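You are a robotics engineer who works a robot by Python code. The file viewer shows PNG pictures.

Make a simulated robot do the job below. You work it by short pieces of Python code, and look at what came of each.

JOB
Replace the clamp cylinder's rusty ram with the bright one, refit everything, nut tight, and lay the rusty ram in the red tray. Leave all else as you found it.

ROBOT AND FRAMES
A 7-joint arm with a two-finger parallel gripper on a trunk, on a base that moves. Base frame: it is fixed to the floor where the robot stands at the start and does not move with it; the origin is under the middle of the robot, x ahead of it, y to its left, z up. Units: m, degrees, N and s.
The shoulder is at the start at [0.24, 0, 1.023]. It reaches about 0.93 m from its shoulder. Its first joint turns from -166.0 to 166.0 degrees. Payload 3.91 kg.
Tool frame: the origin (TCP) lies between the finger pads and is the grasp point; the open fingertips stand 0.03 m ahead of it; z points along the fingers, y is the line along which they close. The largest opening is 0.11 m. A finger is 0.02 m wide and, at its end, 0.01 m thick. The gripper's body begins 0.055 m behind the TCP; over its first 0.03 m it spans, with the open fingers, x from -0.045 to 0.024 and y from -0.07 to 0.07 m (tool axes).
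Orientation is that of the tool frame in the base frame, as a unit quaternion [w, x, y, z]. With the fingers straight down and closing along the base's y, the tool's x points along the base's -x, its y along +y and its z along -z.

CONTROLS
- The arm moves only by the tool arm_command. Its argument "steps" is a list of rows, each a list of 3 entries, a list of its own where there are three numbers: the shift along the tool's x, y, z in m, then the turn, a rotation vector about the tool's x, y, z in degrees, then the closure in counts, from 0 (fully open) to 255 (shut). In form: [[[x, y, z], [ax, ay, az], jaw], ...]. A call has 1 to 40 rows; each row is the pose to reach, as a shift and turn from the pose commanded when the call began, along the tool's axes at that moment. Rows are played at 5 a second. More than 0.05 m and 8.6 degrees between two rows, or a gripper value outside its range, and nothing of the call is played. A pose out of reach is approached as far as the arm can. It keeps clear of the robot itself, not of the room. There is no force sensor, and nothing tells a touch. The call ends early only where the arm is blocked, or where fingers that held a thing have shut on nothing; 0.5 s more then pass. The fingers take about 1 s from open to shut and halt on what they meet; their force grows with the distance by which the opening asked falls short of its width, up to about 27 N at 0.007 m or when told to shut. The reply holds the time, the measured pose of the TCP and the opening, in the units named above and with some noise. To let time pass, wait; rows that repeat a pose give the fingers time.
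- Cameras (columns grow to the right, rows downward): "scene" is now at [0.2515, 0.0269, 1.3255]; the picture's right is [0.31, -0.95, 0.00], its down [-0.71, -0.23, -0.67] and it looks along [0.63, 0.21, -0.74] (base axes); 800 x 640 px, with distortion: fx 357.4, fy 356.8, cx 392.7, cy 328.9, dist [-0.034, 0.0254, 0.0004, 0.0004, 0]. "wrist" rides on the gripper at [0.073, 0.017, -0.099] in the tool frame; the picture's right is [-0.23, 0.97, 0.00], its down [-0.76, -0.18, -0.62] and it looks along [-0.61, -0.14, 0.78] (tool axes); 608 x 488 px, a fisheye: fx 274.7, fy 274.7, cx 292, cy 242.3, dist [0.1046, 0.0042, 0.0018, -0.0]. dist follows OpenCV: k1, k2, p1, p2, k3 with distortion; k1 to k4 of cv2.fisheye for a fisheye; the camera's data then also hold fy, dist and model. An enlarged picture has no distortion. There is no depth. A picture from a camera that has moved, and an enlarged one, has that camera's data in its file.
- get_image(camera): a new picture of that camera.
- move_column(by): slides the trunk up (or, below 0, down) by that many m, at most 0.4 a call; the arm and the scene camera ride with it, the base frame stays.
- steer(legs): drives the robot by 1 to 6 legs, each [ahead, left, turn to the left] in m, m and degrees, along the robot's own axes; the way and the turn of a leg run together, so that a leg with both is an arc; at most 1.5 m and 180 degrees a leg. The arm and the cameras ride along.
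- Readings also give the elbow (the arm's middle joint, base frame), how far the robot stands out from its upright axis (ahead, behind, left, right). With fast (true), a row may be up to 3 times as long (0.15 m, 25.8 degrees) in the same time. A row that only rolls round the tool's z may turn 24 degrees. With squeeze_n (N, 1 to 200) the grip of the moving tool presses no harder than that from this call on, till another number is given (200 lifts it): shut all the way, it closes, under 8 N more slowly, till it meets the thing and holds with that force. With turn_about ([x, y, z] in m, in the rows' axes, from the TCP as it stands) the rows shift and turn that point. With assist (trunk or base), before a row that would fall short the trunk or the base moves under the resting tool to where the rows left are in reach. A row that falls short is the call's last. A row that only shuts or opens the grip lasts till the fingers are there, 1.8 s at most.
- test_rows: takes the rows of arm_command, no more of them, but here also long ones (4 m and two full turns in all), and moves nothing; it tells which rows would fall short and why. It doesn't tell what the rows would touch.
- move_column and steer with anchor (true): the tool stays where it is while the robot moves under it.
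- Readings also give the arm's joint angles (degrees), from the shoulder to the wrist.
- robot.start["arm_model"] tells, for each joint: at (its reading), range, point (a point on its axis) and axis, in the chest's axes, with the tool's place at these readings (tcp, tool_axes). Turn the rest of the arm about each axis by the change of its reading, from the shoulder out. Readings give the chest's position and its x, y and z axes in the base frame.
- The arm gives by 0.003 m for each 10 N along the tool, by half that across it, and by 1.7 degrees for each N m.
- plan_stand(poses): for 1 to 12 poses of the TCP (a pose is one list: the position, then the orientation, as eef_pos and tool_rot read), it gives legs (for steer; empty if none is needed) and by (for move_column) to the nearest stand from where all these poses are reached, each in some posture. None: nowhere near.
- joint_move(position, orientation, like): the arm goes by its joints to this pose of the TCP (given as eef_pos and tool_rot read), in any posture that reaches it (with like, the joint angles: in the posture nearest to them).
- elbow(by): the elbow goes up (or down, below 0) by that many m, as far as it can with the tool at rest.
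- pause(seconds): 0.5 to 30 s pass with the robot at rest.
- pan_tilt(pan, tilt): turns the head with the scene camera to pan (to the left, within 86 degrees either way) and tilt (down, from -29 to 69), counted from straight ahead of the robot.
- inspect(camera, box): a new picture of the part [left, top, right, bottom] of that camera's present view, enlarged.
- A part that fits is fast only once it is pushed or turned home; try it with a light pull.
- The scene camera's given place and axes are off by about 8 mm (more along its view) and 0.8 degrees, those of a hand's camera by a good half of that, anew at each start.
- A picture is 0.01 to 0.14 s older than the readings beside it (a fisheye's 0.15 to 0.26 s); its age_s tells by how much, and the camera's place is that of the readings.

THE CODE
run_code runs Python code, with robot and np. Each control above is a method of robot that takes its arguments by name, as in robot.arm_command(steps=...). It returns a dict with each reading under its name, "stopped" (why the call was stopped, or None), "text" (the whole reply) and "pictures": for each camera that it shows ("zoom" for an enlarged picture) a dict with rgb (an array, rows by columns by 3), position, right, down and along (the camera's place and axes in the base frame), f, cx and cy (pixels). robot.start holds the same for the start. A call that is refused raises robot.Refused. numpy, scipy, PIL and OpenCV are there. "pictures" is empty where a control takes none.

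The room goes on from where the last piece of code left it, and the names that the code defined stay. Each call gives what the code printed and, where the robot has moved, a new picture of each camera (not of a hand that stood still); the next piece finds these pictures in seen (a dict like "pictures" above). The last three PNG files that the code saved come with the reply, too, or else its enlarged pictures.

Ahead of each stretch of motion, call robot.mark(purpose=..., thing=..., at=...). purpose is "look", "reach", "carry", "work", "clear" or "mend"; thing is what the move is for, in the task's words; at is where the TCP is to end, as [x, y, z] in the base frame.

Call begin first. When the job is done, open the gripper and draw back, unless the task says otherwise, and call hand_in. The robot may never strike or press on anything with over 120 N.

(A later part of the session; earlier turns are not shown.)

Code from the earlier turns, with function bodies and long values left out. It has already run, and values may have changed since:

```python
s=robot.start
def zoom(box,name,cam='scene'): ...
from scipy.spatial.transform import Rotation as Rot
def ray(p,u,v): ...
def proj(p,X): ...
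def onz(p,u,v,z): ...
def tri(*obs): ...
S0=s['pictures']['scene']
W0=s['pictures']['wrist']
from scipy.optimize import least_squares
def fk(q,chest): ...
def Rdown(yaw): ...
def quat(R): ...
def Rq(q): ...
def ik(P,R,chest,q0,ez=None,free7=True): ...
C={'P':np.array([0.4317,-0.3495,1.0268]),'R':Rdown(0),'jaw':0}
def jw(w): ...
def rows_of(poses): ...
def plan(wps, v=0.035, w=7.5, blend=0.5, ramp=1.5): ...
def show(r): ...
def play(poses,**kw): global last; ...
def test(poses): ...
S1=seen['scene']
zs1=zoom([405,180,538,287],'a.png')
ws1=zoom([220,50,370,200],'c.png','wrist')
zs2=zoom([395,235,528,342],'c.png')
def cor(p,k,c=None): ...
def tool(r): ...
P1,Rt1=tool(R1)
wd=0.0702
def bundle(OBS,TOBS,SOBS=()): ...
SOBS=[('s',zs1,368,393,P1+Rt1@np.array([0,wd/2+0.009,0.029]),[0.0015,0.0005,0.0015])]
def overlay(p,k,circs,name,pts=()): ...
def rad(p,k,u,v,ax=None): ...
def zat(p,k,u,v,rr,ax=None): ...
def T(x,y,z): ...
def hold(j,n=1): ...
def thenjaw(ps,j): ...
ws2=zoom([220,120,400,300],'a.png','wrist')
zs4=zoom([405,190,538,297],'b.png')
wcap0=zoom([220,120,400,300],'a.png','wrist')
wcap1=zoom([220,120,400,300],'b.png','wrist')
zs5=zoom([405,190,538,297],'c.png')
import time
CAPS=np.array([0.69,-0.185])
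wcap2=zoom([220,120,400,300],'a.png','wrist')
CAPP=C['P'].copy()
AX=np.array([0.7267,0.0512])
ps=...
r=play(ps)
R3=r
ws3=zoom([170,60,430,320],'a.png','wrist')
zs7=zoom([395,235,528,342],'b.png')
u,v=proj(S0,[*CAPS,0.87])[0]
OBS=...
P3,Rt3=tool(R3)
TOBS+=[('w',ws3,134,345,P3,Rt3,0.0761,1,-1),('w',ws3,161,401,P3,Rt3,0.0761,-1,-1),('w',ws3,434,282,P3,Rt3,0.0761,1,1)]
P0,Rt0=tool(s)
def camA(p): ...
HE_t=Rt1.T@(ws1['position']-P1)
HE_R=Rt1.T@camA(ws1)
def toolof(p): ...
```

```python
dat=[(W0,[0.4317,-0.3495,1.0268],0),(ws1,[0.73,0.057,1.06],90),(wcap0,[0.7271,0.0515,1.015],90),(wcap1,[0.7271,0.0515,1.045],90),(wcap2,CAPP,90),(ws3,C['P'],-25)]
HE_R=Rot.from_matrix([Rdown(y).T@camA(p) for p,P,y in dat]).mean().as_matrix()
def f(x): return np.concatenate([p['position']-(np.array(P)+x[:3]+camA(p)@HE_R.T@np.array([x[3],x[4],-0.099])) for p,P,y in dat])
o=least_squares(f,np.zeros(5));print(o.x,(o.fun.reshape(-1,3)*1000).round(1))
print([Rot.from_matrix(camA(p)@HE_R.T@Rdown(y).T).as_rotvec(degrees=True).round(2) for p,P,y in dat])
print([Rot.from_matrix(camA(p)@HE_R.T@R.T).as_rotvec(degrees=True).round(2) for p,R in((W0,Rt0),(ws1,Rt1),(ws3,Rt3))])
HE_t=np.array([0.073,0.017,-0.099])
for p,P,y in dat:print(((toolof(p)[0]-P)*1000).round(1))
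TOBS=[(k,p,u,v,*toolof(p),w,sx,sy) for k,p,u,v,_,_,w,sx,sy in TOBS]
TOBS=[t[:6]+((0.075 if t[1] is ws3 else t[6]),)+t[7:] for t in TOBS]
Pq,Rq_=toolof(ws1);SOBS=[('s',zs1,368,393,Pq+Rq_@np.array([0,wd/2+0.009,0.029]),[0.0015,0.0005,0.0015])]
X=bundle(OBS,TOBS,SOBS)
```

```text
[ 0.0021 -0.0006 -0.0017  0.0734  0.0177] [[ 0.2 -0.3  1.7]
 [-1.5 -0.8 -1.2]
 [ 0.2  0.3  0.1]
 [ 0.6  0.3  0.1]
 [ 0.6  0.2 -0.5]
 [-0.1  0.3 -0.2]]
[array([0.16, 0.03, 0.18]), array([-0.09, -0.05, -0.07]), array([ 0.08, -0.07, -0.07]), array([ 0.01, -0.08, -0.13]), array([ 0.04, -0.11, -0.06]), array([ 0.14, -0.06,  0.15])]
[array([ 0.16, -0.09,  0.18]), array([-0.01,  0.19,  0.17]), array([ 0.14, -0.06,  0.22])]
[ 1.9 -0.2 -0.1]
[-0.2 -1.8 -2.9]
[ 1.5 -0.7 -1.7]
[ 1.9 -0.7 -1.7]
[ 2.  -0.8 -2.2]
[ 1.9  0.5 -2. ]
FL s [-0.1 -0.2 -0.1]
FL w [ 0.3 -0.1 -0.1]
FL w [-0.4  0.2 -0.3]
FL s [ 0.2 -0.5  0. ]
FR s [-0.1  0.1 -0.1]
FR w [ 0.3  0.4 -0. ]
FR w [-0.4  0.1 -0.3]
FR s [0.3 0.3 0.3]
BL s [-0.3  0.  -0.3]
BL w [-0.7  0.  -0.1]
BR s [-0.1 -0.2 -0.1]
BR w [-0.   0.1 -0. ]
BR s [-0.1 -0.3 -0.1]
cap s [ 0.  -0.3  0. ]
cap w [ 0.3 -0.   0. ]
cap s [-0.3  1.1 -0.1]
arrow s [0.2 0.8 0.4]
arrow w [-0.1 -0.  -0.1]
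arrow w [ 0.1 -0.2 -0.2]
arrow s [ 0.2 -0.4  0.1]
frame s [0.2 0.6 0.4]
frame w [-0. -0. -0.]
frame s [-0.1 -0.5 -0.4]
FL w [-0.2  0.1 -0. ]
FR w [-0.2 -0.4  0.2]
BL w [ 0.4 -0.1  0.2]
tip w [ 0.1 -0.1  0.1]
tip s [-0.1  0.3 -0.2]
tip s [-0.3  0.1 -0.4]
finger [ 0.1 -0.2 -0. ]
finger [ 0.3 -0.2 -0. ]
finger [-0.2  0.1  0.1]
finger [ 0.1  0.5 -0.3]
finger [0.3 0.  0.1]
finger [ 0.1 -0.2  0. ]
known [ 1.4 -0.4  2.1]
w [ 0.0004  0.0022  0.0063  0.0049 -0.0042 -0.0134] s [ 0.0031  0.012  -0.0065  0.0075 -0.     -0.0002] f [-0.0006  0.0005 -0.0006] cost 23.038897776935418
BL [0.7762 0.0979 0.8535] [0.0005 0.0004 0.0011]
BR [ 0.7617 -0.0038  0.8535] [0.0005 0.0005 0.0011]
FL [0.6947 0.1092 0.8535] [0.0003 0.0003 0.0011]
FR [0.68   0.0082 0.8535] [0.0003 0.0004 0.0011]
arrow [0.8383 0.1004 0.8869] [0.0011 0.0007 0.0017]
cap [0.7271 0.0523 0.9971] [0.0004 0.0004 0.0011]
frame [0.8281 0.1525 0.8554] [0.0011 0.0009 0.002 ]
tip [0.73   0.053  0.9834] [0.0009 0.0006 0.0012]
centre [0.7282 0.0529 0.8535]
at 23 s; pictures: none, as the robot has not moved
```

```python
AX=np.array([0.728,0.0526]);BIAS=np.array([0.0018,-0.0001,-0.0019])
def tp():
    time.sleep(0.5);p=robot.get_image(camera='wrist')['pictures']['wrist'];P,R=toolof(p)
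    print('  cam tool',P,'minus cmd',((P-C['P'])*1000).round(1),Rot.from_matrix(R@C['R'].T).as_rotvec(degrees=True).round(2));return P,R
def roll_rows(deg,dz=0,step=20,jaw=None):
    # deg: anticlockwise seen from above; dz: rise
    n=int(np.ceil(abs(deg)/step))+1;w=np.ones(n);w[0]=0.5;w[-1]=0.5
    if n==1:w[0]=1
    fr=np.cumsum(w)/w.sum();j=C['jaw'] if jaw is None else jaw
    return [[[0,0,float(-dz*t)],[0,0,float(-deg*t)],j] for t in fr]
def roll(deg,dz=0,step=20,jaw=None,**kw):
    global last
    rows=roll_rows(deg,dz,step,jaw);r=robot.arm_command(steps=rows,**kw);last=r
    C['P']=C['P']+[0,0,dz];C['R']=Rot.from_euler('z',deg,degrees=True).as_matrix()@C['R'];C['jaw']=rows[-1][2]
    show(r)
    if r['stopped']:print(r['text'])
    return r
robot.mark(purpose='work',thing='nut',at=[0.727,0.052,0.962])
r=play(thenjaw([(T(*AX,0.9575),C['R'],jw(0.068))],255));tp()
wn0=zoom([170,60,430,320],'a.png','wrist');zn0=zoom([395,235,528,342],'a.png')
try:
    r=roll(330,0.002)
except robot.Refused as e:
    print('refused',e); r=roll(330,0)
tp()
wn1=zoom([170,60,430,320],'b.png','wrist');zn1=zoom([395,235,528,342],'c.png')
```

```text
t 24.7 stopped None pos [0.7258 0.0538 0.9612] err mm [-0.4  1.1  1.8] rot err [ 0.    0.   -0.07] w 0.0555 q [-58.4, 101.5, 78.3, 101.6, 76.2, 98.8, 159.5] chest [0.1405, 0.0006, 1.0218]
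  cam tool [0.7284 0.0525 0.9578] minus cmd [ 2.2 -0.2 -1.6] [ 0.14 -0.03  0.32]
t 28.7 stopped None pos [0.7254 0.0519 0.9618] err mm [-0.8 -0.8  0.4] rot err [-0.05 -0.1   0.13] w 0.0555 q [-59.9, 112.8, 87.1, 101.6, 67.1, 88.1, -167.0] chest [0.1406, 0.0, 1.0231]
  cam tool [0.7279 0.0523 0.9592] minus cmd [ 1.7 -0.4 -2.2] [-0.06 -0.11  0.21]
at 29 s; pictures: scene, wrist, a.png, b.png, c.png
```

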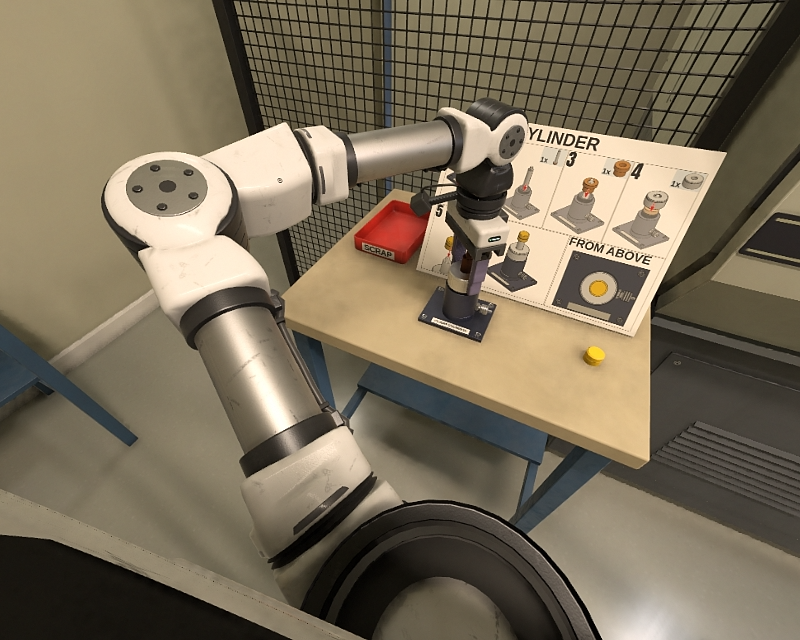

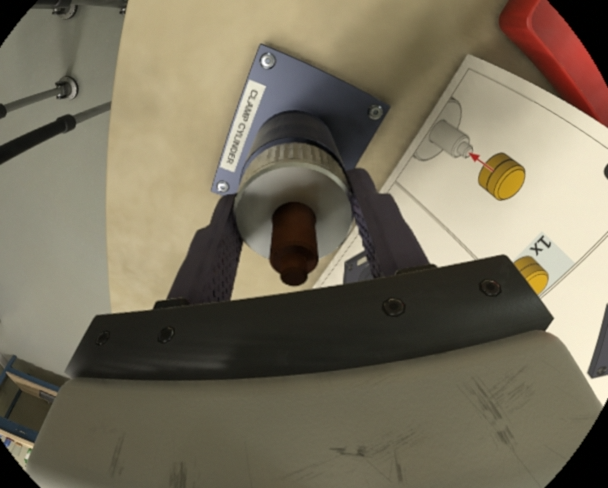

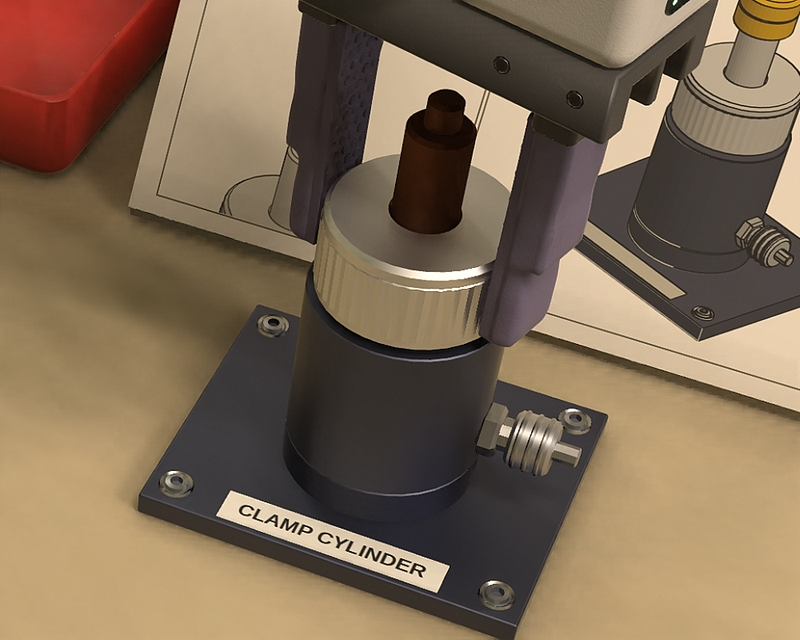

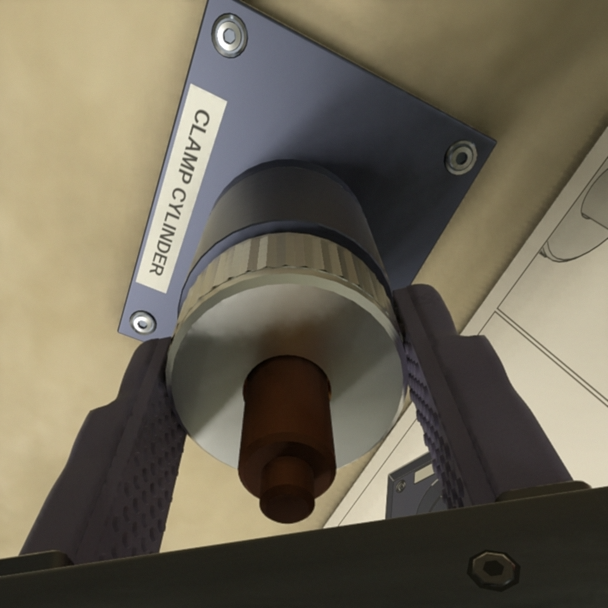

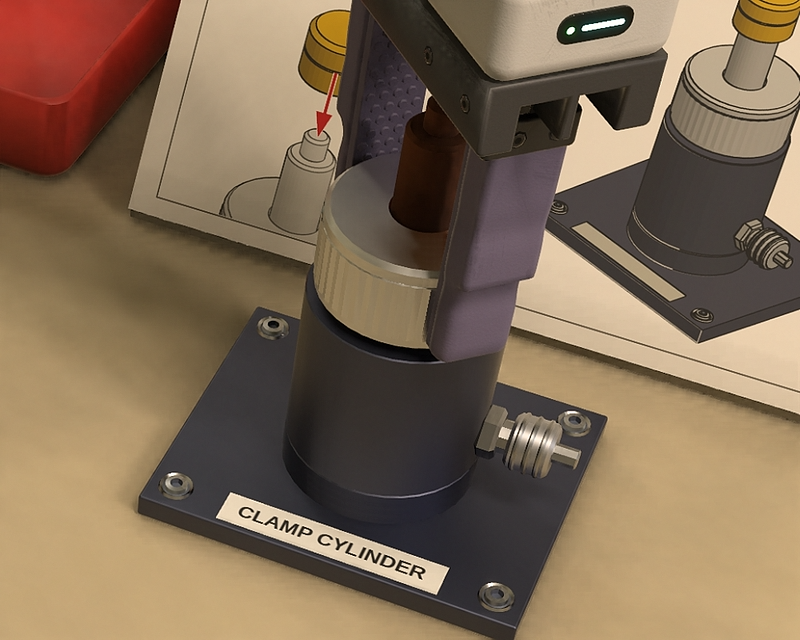

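```python
robot.mark(purpose='work',thing='nut',at=[0.727,0.052,0.965])
play(hold(jw(0.068)))
roll(-330,-0.0005,step=23.5)
play(hold(255));Pa,_=tp()
r=roll(330,0.004,step=20);Pb,_=tp();print('rise',Pb-Pa)
wn2=zoom([170,60,430,320],'b.png','wrist');zn2=zoom([395,235,528,342],'c.png')
```

```text
t 29.4 stopped None pos [0.7254 0.0519 0.9618] err mm [-0.8 -0.8  0.4] rot err [-0.05 -0.1   0.13] w 0.0685 q [-59.9, 112.8, 87.1, 101.6, 67.1, 88.1, -167.0] chest [0.1406, 0.0, 1.0231]
t 33.1 stopped None pos [0.7254 0.0517 0.9617] err mm [-0.8 -1.   0.8] rot err [-0.22  0.05 -0.07] w 0.0685 q [-58.2, 100.6, 77.5, 101.5, 76.8, 99.8, 159.5] chest [0.1389, -0.0005, 1.0218]
t 34.2 stopped None pos [0.7258 0.052  0.962 ] err mm [-0.4 -0.7  1.1] rot err [-0.22  0.05 -0.07] w 0.0556 q [-58.2, 100.6, 77.5, 101.4, 76.7, 99.8, 159.5] chest [0.1389, -0.0005, 1.0218]
  cam tool [0.7285 0.0522 0.9598] minus cmd [ 2.3 -0.5 -1.1] [-0.04  0.01  0.1 ]
t 38.2 stopped None pos [0.7263 0.0523 0.963 ] err mm [ 0.1 -0.4 -1.9] rot err [-0.15  0.21  0.23] w 0.0556 q [-59.9, 112.1, 86.5, 101.5, 67.5, 88.8, -167.1] chest [0.1405, -0.0003, 1.0235]
  cam tool [0.7275 0.0515 0.9609] minus cmd [ 1.3 -1.2 -4. ] [-0.24  0.01  0.25]
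rise [-0.001  -0.0007  0.0011]
at 38 s; pictures: scene, wrist, b.png, c.png
```

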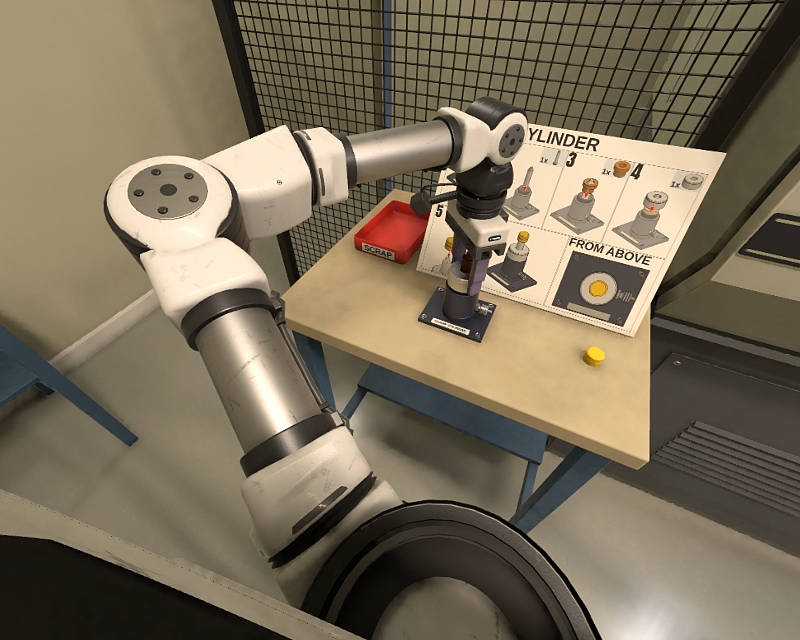

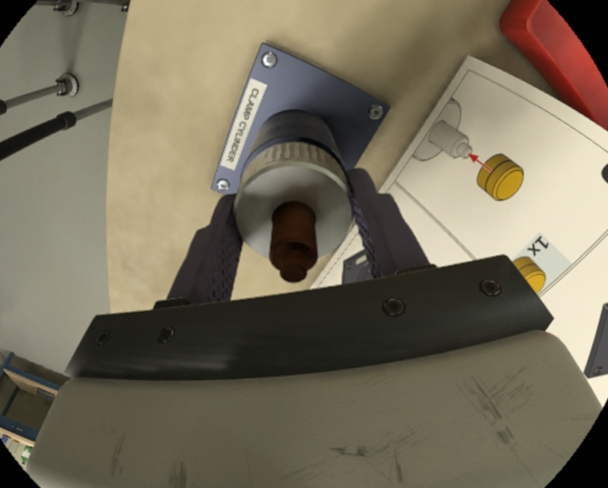

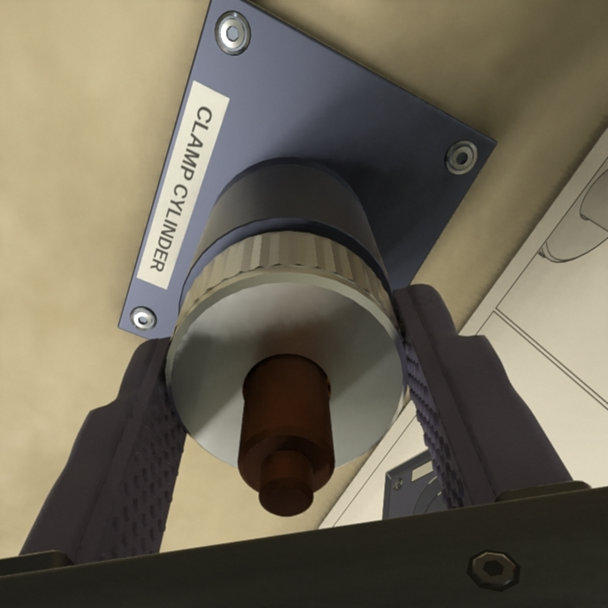

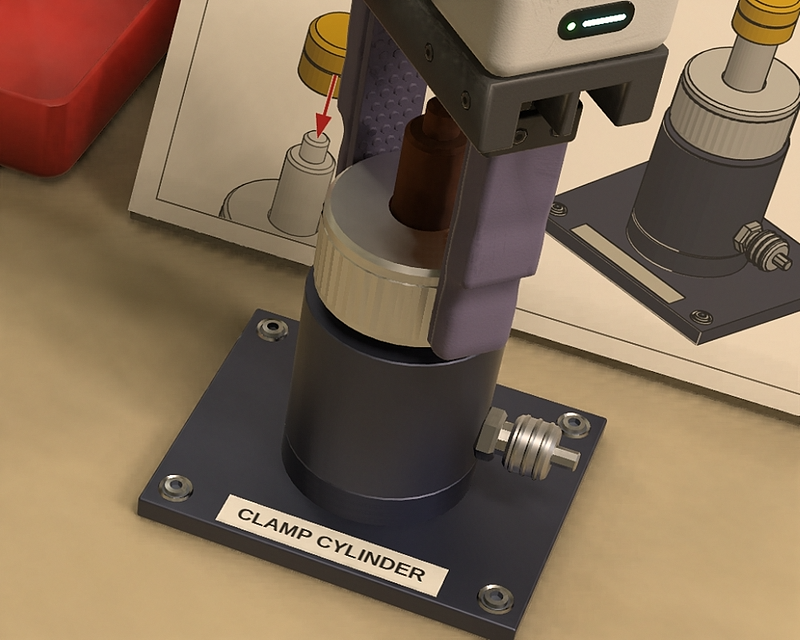

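```python
def unscrew_again():
    play([(C['P']+[0,0,-0.0027],C['R'],jw(0.068))]*2)
    roll(-330,0,step=23.5)
    play(hold(255));Pa,_=tp()
    r=roll(330,0.004,step=20);Pb,_=tp();print('rise',Pb-Pa)
robot.mark(purpose='work',thing='nut',at=[0.727,0.052,0.966])
unscrew_again()
wn3=zoom([170,60,430,320],'b.png','wrist');zn3=zoom([395,235,528,342],'c.png')
```

```text
t 39.0 stopped None pos [0.7253 0.0511 0.9628] err mm [-0.9 -1.6  0.6] rot err [-0.15  0.21  0.23] w 0.0685 q [-59.9, 112.1, 86.6, 101.7, 67.5, 88.7, -167.2] chest [0.1402, -0.0003, 1.0236]
t 42.9 stopped None pos [0.7254 0.0515 0.9629] err mm [-0.8 -1.2  0.7] rot err [-0.11  0.02 -0.18] w 0.0685 q [-58.1, 99.9, 76.9, 101.5, 77.3, 100.6, 159.3] chest [0.1395, 0.0002, 1.0242]
t 44.0 stopped None pos [0.7266 0.0531 0.9629] err mm [0.4 0.4 0.7] rot err [-0.11  0.02 -0.07] w 0.0556 q [-58.1, 99.9, 76.9, 101.5, 77.4, 100.6, 159.3] chest [0.1396, 0.0002, 1.0242]
  cam tool [0.7274 0.0524 0.96  ] minus cmd [ 1.2 -0.3 -2.2] [-0.02 -0.03  0.07]
t 48.1 stopped None pos [0.7258 0.0529 0.9631] err mm [-0.4  0.2 -3.1] rot err [-0.2   0.11 -0.03] w 0.0556 q [-59.9, 111.6, 85.7, 101.4, 67.9, 89.7, -167.3] chest [0.1406, -0.0013, 1.0233]
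  cam tool [0.7283 0.0523 0.9608] minus cmd [ 2.1 -0.4 -5.4] [-0.06  0.08  0.24]
rise [ 0.0009 -0.0001  0.0008]
at 48 s; pictures: scene, wrist, b.png, c.png
```

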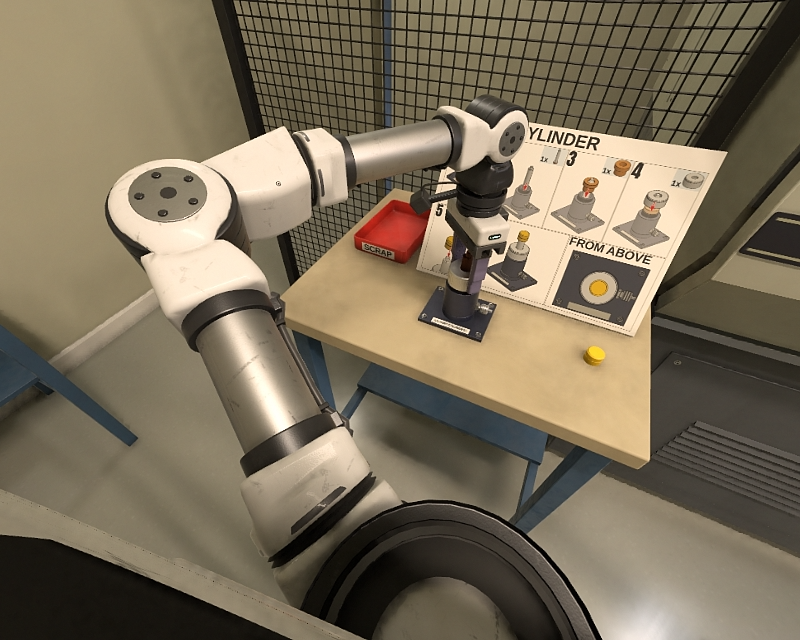

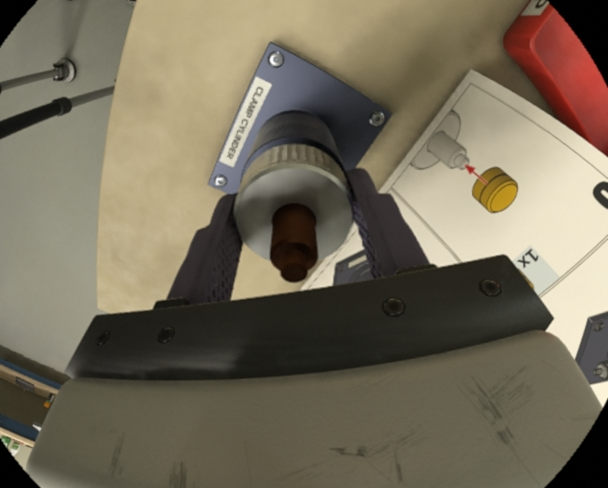

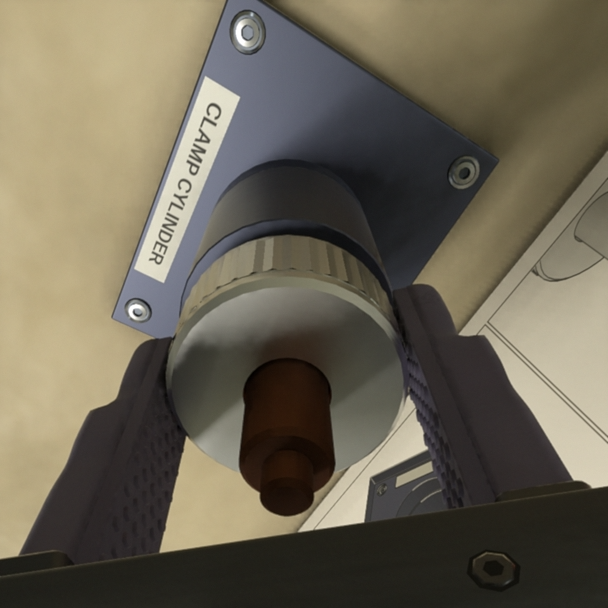

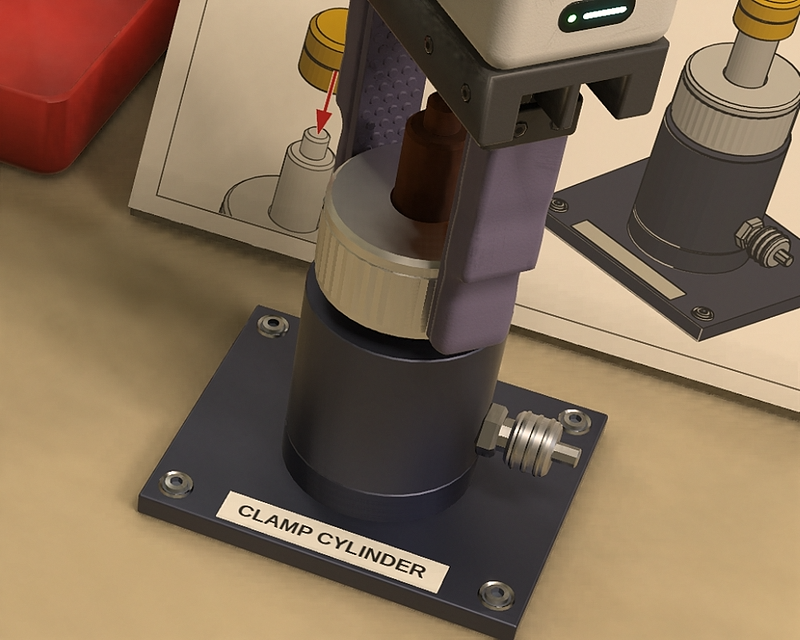

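```python
robot.mark(purpose='work',thing='nut',at=[0.727,0.052,0.967])
play([(C['P']+[0,0,-0.003],C['R'],jw(0.068))]*2)
wn3=zoom([170,60,430,320],'a.png','wrist')
roll(-330,0,step=23.5)
play(hold(255));Pa,_=tp()
wn3b=zoom([170,60,430,320],'b.png','wrist')
r=roll(330,0.004,step=20);Pb,_=tp();print('rise',Pb-Pa)
zn4=zoom([395,235,528,342],'c.png')
```

```text
t 49.0 stopped None pos [0.7283 0.0529 0.9626] err mm [ 2.1  0.2 -0.6] rot err [-0.1   0.05 -0.03] w 0.0685 q [-59.8, 111.5, 85.9, 101.3, 68.0, 89.7, -167.3] chest [0.1402, -0.0013, 1.0235]
t 52.6 stopped None pos [0.7267 0.0525 0.9643] err mm [ 0.5 -0.2  1.1] rot err [-0.31  0.19 -0.07] w 0.0685 q [-58.0, 99.6, 76.5, 101.4, 77.4, 101.0, 159.2] chest [0.1398, 0.0001, 1.0233]
t 53.8 stopped None pos [0.7267 0.0528 0.9644] err mm [0.5 0.1 1.2] rot err [-0.2   0.16  0.04] w 0.0556 q [-58.0, 99.7, 76.5, 101.4, 77.4, 101.0, 159.1] chest [0.1397, 0.0001, 1.0234]
  cam tool [0.7287 0.0531 0.9612] minus cmd [ 2.5  0.4 -2. ] [-0.15  0.03  0.19]
t 57.9 stopped None pos [0.7258 0.0527 0.9641] err mm [-0.4 -0.  -3.1] rot err [-0.25  0.26  0.33] w 0.0556 q [-60.1, 114.3, 87.8, 101.3, 65.6, 87.3, -166.5] chest [0.14, 0.0003, 1.0233]
  cam tool [0.7283 0.053  0.962 ] minus cmd [ 2.1  0.3 -5.2] [-0.06  0.05  0.5 ]
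rise [-0.0004 -0.0001  0.0008]
at 58 s; pictures: scene, wrist, a.png, b.png, c.png
```

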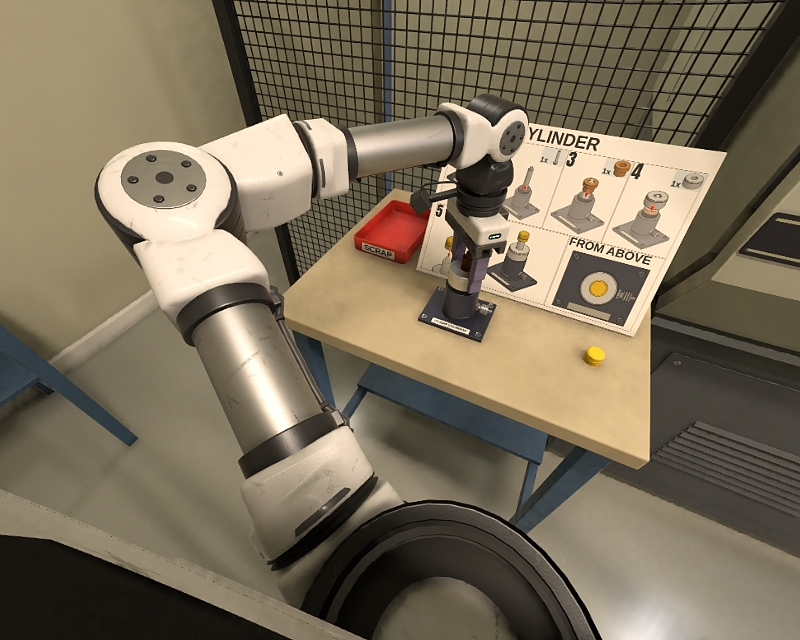

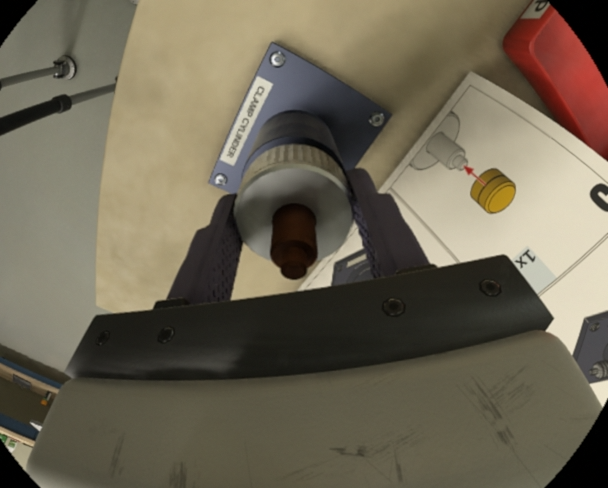

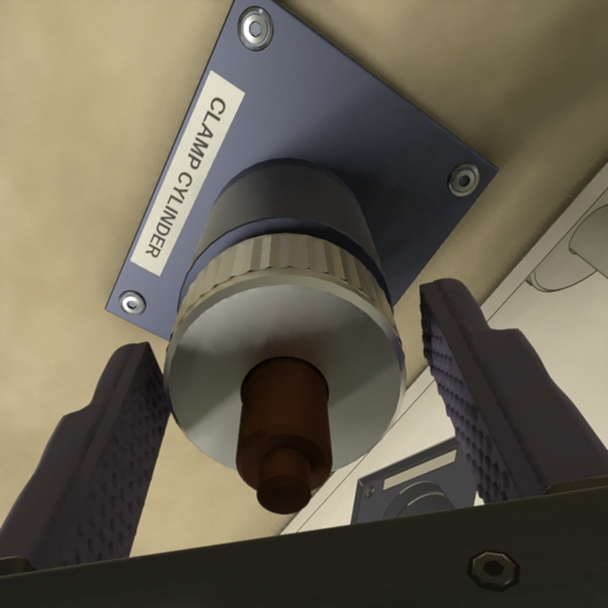

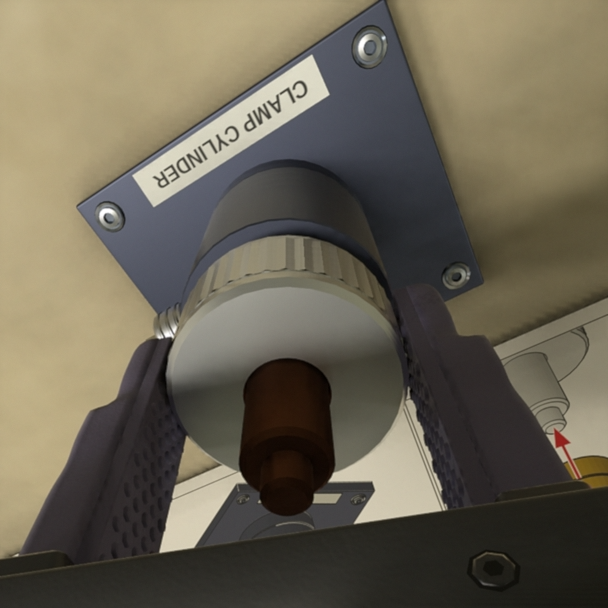

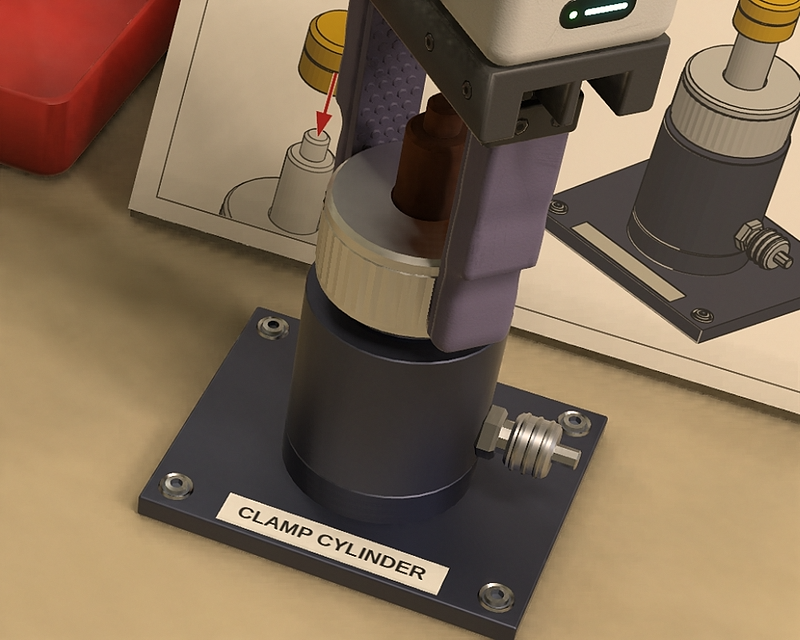

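```python
NT=4
def unscrew_again():
    global NT
    play([(C['P']+[0,0,-0.0027],C['R'],jw(0.068))]*2)
    roll(-330,0,step=23.5)
    play(hold(255));Pa,_=tp()
    r=roll(330,0.004,step=22);Pb,_=tp();print('rise',Pb-Pa);NT+=1
    return (Pb-Pa)[2]
robot.mark(purpose='work',thing='nut',at=[0.727,0.052,0.969])
for i in range(2):
    d=unscrew_again();zn5=zoom([395,235,528,342],'ab'[i]+'.png')
    if d>0.0022:break
print(NT)
```

```text
t 58.6 stopped None pos [0.7268 0.052  0.9656] err mm [ 0.6 -0.7  1.1] rot err [-0.15  0.21 -0.18] w 0.0683 q [-59.9, 114.2, 87.9, 101.2, 65.6, 87.3, -166.1] chest [0.1397, 0.0001, 1.0234]
t 62.2 stopped None pos [0.7259 0.0522 0.9663] err mm [-0.3 -0.5  1.8] rot err [-0.34  0.07 -0.18] w 0.0683 q [-58.2, 100.9, 77.3, 101.3, 76.3, 100.0, 159.7] chest [0.1396, 0.0001, 1.0231]
t 63.5 stopped None pos [0.7262 0.0525 0.9661] err mm [ 0.  -0.2  1.6] rot err [-0.22  0.05 -0.07] w 0.0556 q [-58.2, 101.0, 77.3, 101.3, 76.4, 100.0, 159.6] chest [0.1397, 0.0001, 1.0231]
  cam tool [0.7284 0.0534 0.9634] minus cmd [ 2.2  0.7 -1.1] [-0.03 -0.    0.04]
t 67.2 stopped None pos [0.7256 0.0531 0.9692] err mm [-0.6  0.4  0.7] rot err [-0.11 -0.2   0.23] w 0.0556 q [-60.0, 113.0, 86.5, 101.3, 66.8, 88.6, -167.0] chest [0.1418, -0.0002, 1.0246]
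  cam tool [0.7285 0.0527 0.9662] minus cmd [ 2.3 -0.  -2.3] [-0.05 -0.15  0.4 ]
rise [ 0.0001 -0.0008  0.0028]
5
at 67 s; pictures: scene, wrist, a.png
```

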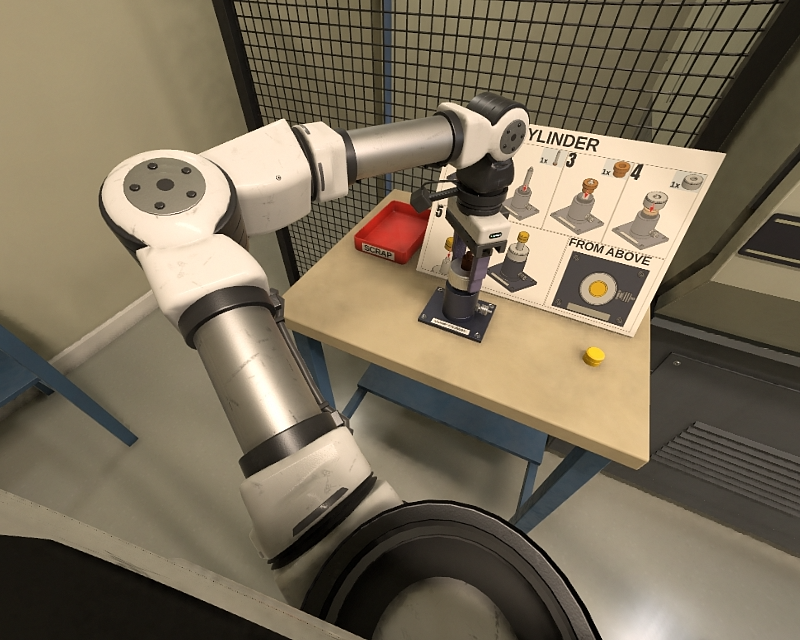

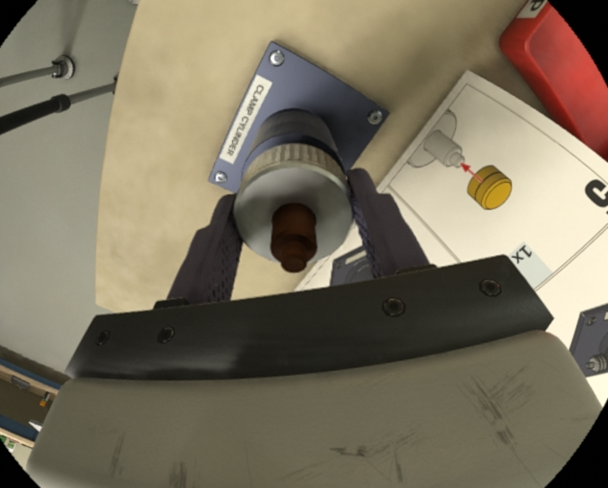

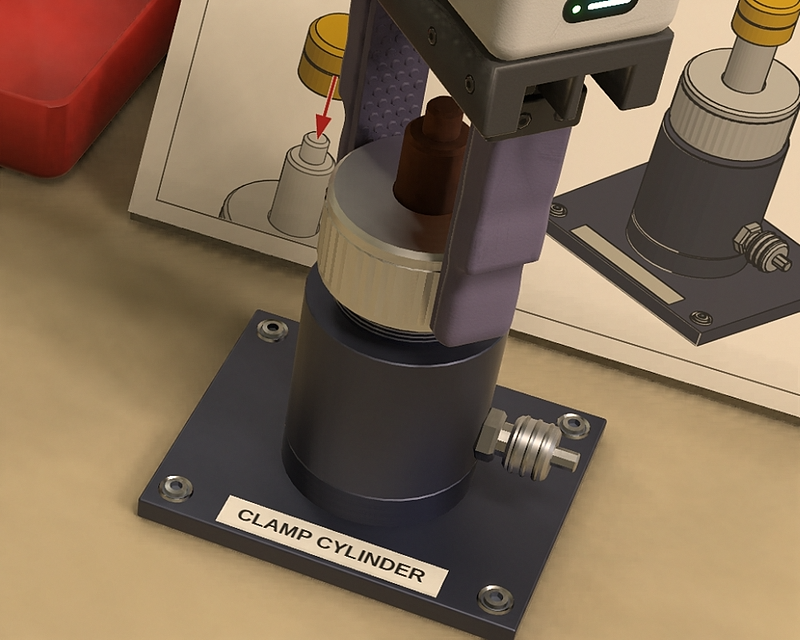

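```python
OBS=[o for o in OBS if o[2] is not ws3]
OBS+=[('FL','w',wn3b,370,46),('FR','w',wn3b,109,216),('BL','w',wn3b,456,276),('arrow','w',wn3b,556,429),('tip','w',wn3b,287,497),
('FL','w',wn3,255,28),('FR','w',wn3,132,302),('BL','w',wn3,464,180),('tip','w',wn3,283,496),('frame','w',wn3,484,335)]
import io,contextlib
buf=io.StringIO()
with contextlib.redirect_stdout(buf): X=bundle(OBS,TOBS,SOBS)
print('\n'.join(buf.getvalue().split('\n')[-22:]))
NUTP0=C['P'].copy();print(NUTP0)
robot.mark(purpose='carry',thing='nut',at=[0.726,0.053,1.035])
r=play(plan([(C['P']+[0,0,0.012],None,None,0.006),(C['P']+[0,0,0.067],None,None,0.015)]));tp()
zn6=zoom([400,205,533,312],'a.png');wn6=zoom([170,60,430,320],'b.png','wrist')
```

```text
FR w [-0.6 -1.7  1. ]
BL w [ 0.1 -1.2  0.2]
tip w [ 0.9 -0.1  0.5]
frame w [ 5.2 10.1 -0.7]
finger [ 1.5 -0.8  0.2]
finger [ 1.5 -0.8  0.1]
finger [ 2.   0.3 -0.1]
finger [-1.  -0.2 -0.1]
finger [-0.5 -0.6  0.2]
finger [-0.7 -2.4 -0.3]
known [-4.3  2.5 -6.3]
w [ 0.0026 -0.0025 -0.004  -0.032  -0.0059 -0.0165] s [-0.0009  0.0013 -0.008   0.0078  0.0128  0.0166] f [0.0003 0.0025 0.0003] cost 4344.481640593655
BL [0.7746 0.0987 0.8662] [0.0004 0.0003 0.0009]
BR [ 0.7604 -0.0054  0.8665] [0.0005 0.0005 0.0009]
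FL [0.6948 0.1099 0.8664] [0.0003 0.0003 0.0009]
FR [0.6804 0.0097 0.866 ] [0.0003 0.0003 0.0009]
arrow [0.8351 0.1    0.9017] [0.0008 0.0004 0.0012]
cap [0.7245 0.0468 1.0117] [0.0004 0.0004 0.001 ]
frame [0.771  0.0959 0.951 ] [0.0005 0.0003 0.0009]
tip [0.7313 0.0535 0.9876] [0.0004 0.0004 0.0009]
centre [0.7276 0.0533 0.8662]

[0.7262 0.0527 0.9685]
t 68.9 stopped None pos [0.7259 0.0531 1.0344] err mm [-0.3  0.4 -1.1] rot err [-0.21 -0.15  0.08] w 0.0556 q [-59.9, 117.7, 81.8, 96.2, 61.5, 94.2, -164.5] chest [0.1419, -0.0003, 1.0244]
  cam tool [0.7275 0.052  1.032 ] minus cmd [ 1.3 -0.7 -3.5] [-0.07 -0.2   0.2 ]
at 69 s; pictures: scene, wrist, a.png, b.png
```

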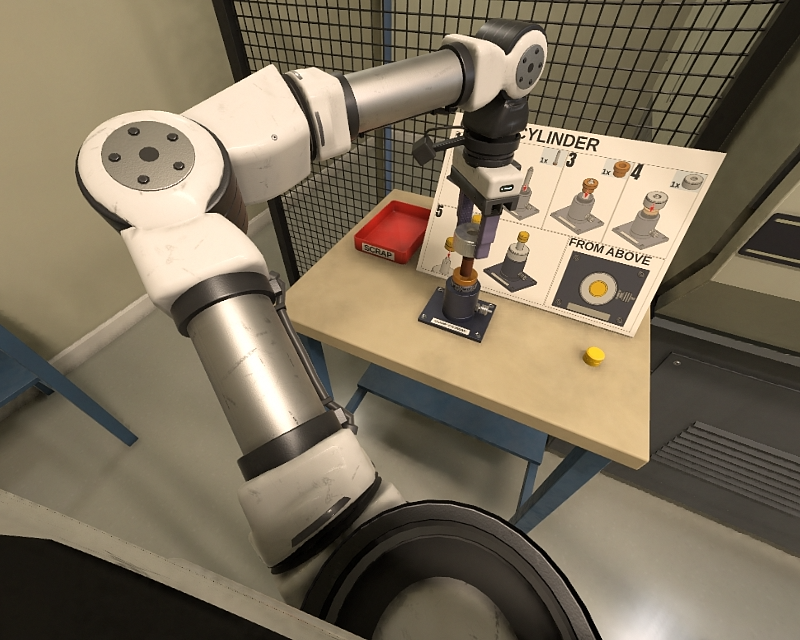

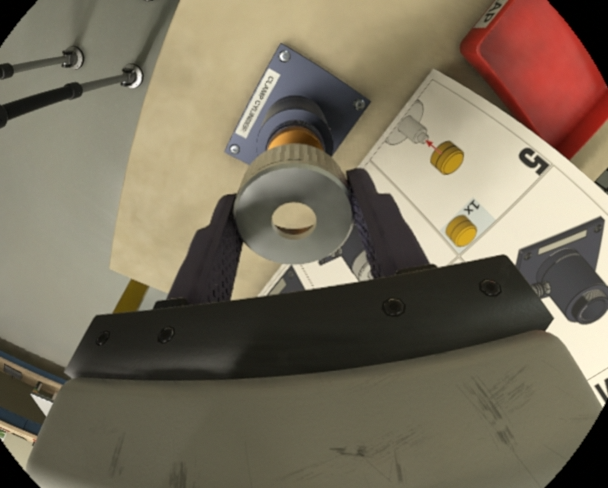

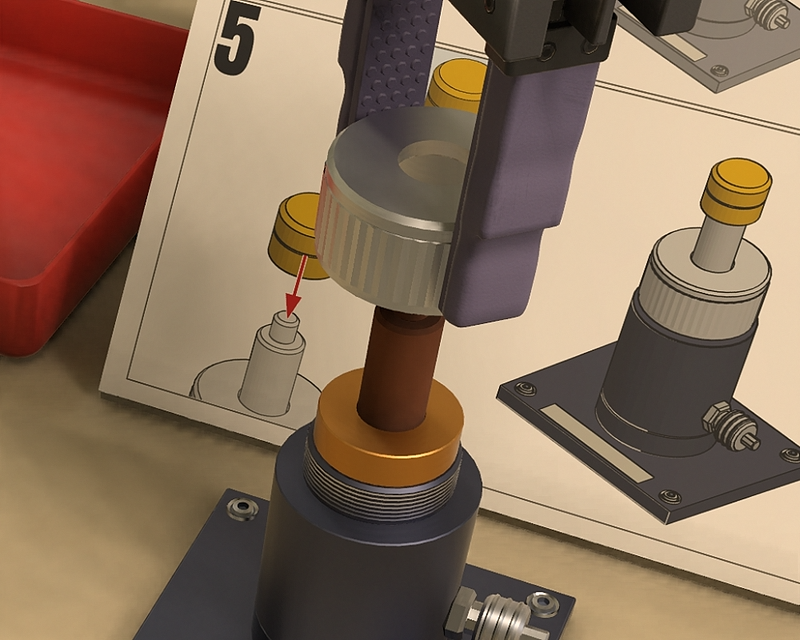

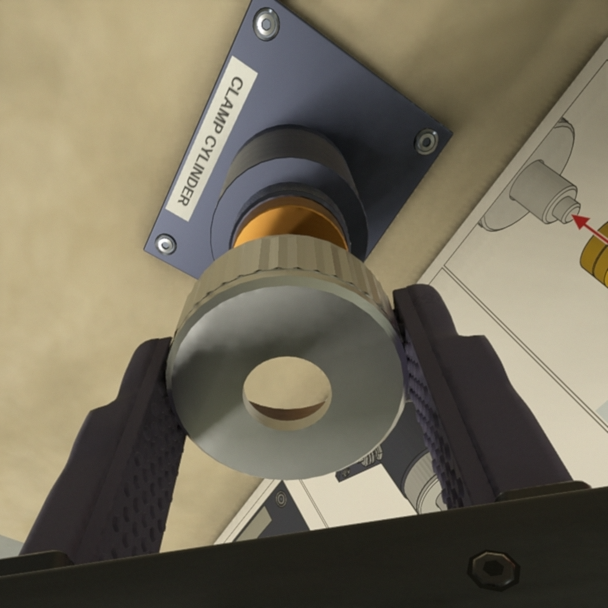

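```python
OBS=[o for o in OBS if not(o[0]=='frame' and o[2] is wn3)]
X=bundle(OBS,TOBS,SOBS)
AX=np.mean([X[n] for n in('FL','FR','BL','BR')],0)[:2]
print('table',zat(zs2,'s',139,512,0,onz(cor(zs2,'s'),139,497,X['FL'][2]-0.001)[:2]))
print('cap bottom',zat(zs2,'s',440,158,0.0143),'nut bottom (tight)',zat(zs2,'s',405,351,0.0287),'nut top',rad(zs2,'s',424,214))
print('nut bottom now',zat(zn6,'s',410,314,0.0287))
print('bush r',rad(zn6,'s',316,425),rad(zn6,'s',463,435),'top',zat(zn6,'s',385,458,0.02),'bottom',zat(zn6,'s',380,484,0.02),'shoulder',zat(zn6,'s',368,542,0.029))
```

```text
FL s [ 0.1 -0.3 -0. ]
FL w [0.3 0.1 0. ]
FL w [-0.3  0.2  0. ]
FL s [ 0.2 -0.3  0.1]
FR s [0. 0. 0.]
FR w [ 0.3  0.4 -0. ]
FR w [-0.2  0.2  0. ]
FR s [0.4 0.4 0.4]
BL s [-0.3 -0.4 -0.4]
BL w [-0.5 -0.2 -0.2]
BR s [-0.2 -0.2 -0.2]
BR w [-0.  0. -0.]
BR s [-0.2 -0.1 -0.2]
cap s [-0.1 -0.9 -0.3]
cap w [0.3 0.3 0.1]
cap s [-0.4  0.7 -0.4]
arrow s [0.3 0.6 0.5]
arrow w [0.1 0.2 0.1]
arrow w [ 0.2 -0.3 -0.1]
arrow s [ 0.3 -0.2  0.4]
frame s [0.2 0.3 0.4]
frame w [-0. -0. -0.]
frame s [-0.2 -0.3 -0.3]
tip s [0.  0.9 0.1]
tip s [-0.1  0.7 -0.1]
FL w [-0.6 -0.3 -0.1]
FR w [-0.5 -0.2  0.1]
BL w [-0.3 -0.1 -0.2]
arrow w [-0.3 -0.2 -0.3]
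tip w [-0.3 -0.3  0. ]
FL w [ 0.3  0.3 -0. ]
FR w [ 0.2 -0.2  0.1]
BL w [0.6 0.2 0.2]
tip w [ 0.3  0.1 -0. ]
finger [ 0.1 -0.1  0. ]
finger [ 0.3 -0.2  0. ]
finger [-0.3  0.1  0.1]
finger [ 0.1  0.5 -0.3]
finger [0.4 0.1 0.1]
finger [ 0.1 -0.1  0. ]
known [ 0.4 -0.3  0.5]
w [ 0.0004  0.0017  0.0044  0.0006 -0.0046 -0.012 ] s [ 0.0017  0.011  -0.0076  0.0088  0.0028  0.0008] f [-0.0005  0.0011 -0.0002] cost 26.26987502554571
BL [0.776  0.0968 0.8564] [0.0004 0.0003 0.001 ]
BR [ 0.7612 -0.0042  0.8564] [0.0005 0.0005 0.001 ]
FL [0.6948 0.1087 0.8564] [0.0003 0.0003 0.001 ]
FR [0.68   0.0079 0.8563] [0.0003 0.0003 0.001 ]
arrow [0.8378 0.0995 0.8903] [0.0008 0.0004 0.0013]
cap [0.7269 0.0514 0.9992] [0.0004 0.0004 0.001 ]
frame [0.8276 0.1514 0.8586] [0.0011 0.0009 0.0018]
tip [0.7285 0.0532 0.9871] [0.0004 0.0004 0.0009]
centre [0.728  0.0523 0.8564]
table 0.8488
cap bottom 0.9802 nut bottom (tight) 0.9242 nut top (0.0001, 0.9503)
nut bottom now 0.9988
bush r (0.0202, 0.9365) (-0.021, 0.9414) top 0.9442 bottom 0.9347 shoulder 0.9207
at 69 s; pictures: none, as the robot has not moved
```

```python
BIAS=np.array([0.0019,-0.0001,-0.002]);ZT=0.8483
NUTS=np.array([0.645,-0.11])
robot.mark(purpose='carry',thing='nut',at=[0.645,-0.11,0.883])
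ps=plan([(T(0.69,-0.03,1.035),Rdown(260),None),(T(*NUTS,0.925),Rdown(205),None),(T(*NUTS,0.8812),Rdown(200),None,0.015)],ramp=2,w=8)
if 'every row' in test(ps):
    r=play(ps);tp();NUTP=C['P'].copy()
def szoom(Xp,name,h=53):
    p=robot.get_image(camera='scene')['pictures']['scene'];u,v=proj(cor(p,'s'),Xp)[0]
    u=np.clip(u,h*1.25,800-h*1.25);v=np.clip(v,h,640-h)
    return zoom([int(u-h*1.25),int(v-h),int(u+h*1.25),int(v+h)],name)
szoom([*NUTS,0.87],'a.png');
```

```text
18 every row is in reach
t 72.9 stopped None pos [ 0.6442 -0.1113  0.8828] err mm [ 1.1 -1.4 -0.4] rot err [-0.02  0.11 -0.08] w 0.0556 q [-45.3, 99.1, 85.0, 119.5, 79.5, 89.8, -94.5] chest [0.1399, -0.0004, 1.0242]
  cam tool [ 0.6459 -0.1121  0.8816] minus cmd [ 2.8 -2.2 -1.6] [-0.15  0.07  0.05]
at 73 s; pictures: scene, wrist, a.png
```

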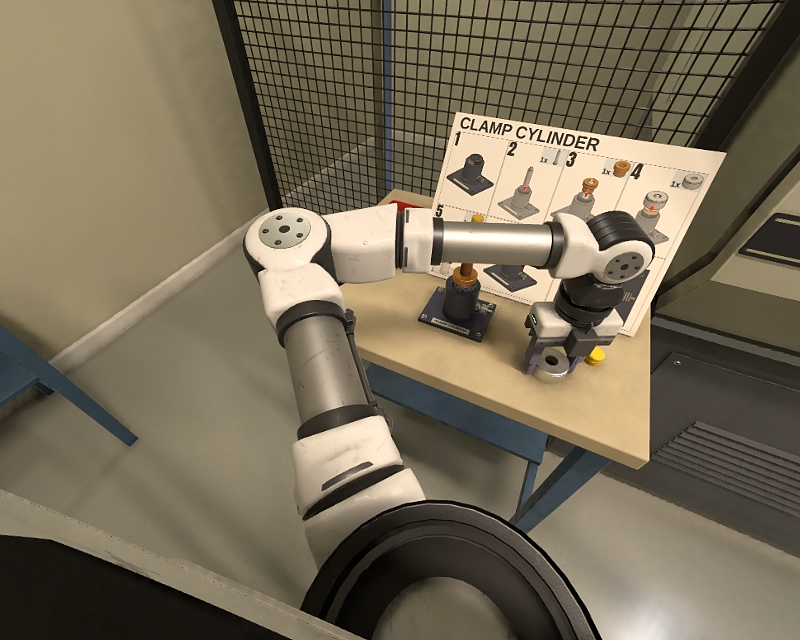

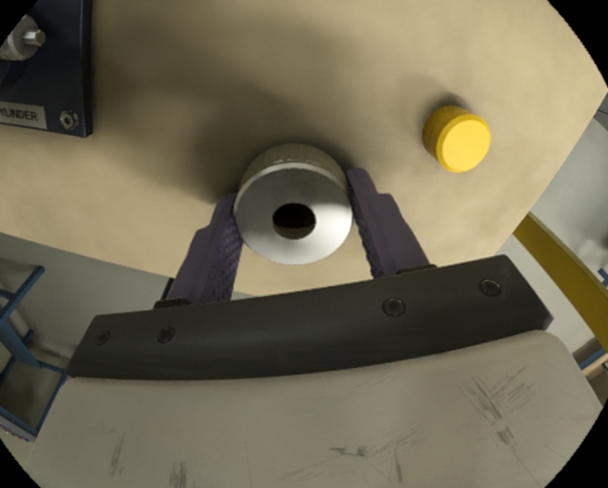

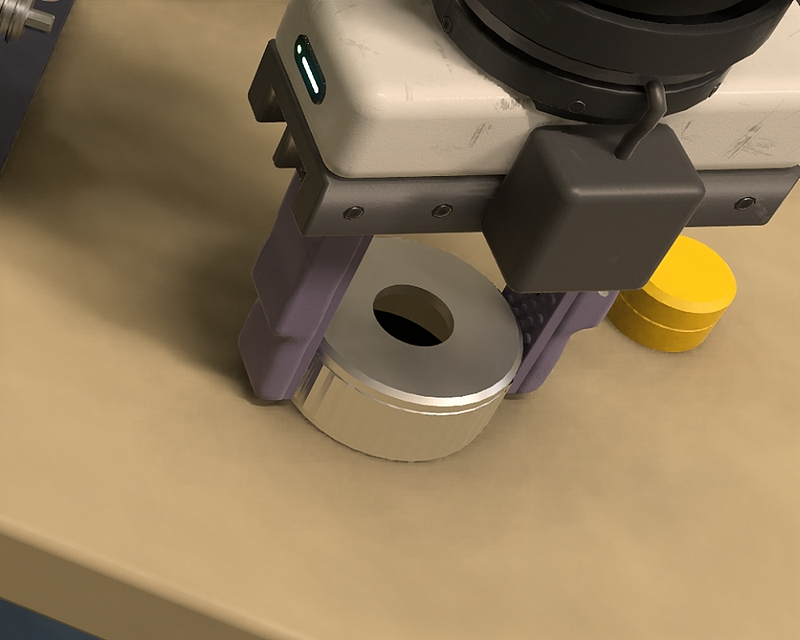

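```python
robot.mark(purpose='clear',thing='nut',at=[0.645,-0.11,0.93])
r=play(hold(jw(0.07)));NUTT=tp()[0];wnut_t=zoom([170,60,430,320],'a.png','wrist')
robot.mark(purpose='reach',thing='bush',at=[0.726,0.052,0.968])
ps=plan([(T(*NUTS,0.93),Rdown(197),None),(T(0.675,-0.05,1.04),Rdown(150),None),(T(*AX,1.035),Rdown(105),jw(0.062)),(T(*AX,0.995),Rdown(90),jw(0.058),0.02),(T(*AX,0.9658),None,jw(0.055),0.012)],ramp=2,w=8)
if 'every row' in test(ps):
    r=play(ps);tp()
wb0=zoom([190,90,410,310],'b.png','wrist');zb0=zoom([400,215,533,322],'c.png')
```

```text
t 73.6 stopped None pos [ 0.6443 -0.1113  0.8829] err mm [ 1.2 -1.4 -0.3] rot err [-0.02  0.11 -0.08] w 0.0697 q [-45.2, 99.1, 85.0, 119.5, 79.6, 89.8, -94.5] chest [0.1398, -0.0004, 1.0243]
  cam tool [ 0.6459 -0.1122  0.8817] minus cmd [ 2.8 -2.3 -1.5] [-0.15  0.07  0.04]
20 every row is in reach
t 78.0 stopped None pos [0.7265 0.0522 0.9679] err mm [ 0.4 -0.2  0.1] rot err [0. 0. 0.] w 0.0555 q [-58.5, 102.9, 78.5, 101.3, 74.9, 98.4, 44.8] chest [0.1399, -0.0004, 1.0238]
  cam tool [0.7277 0.0503 0.9644] minus cmd [ 1.6 -2.1 -3.4] [-0.06  0.18  0.01]
at 78 s; pictures: scene, wrist, a.png, b.png, c.png
```

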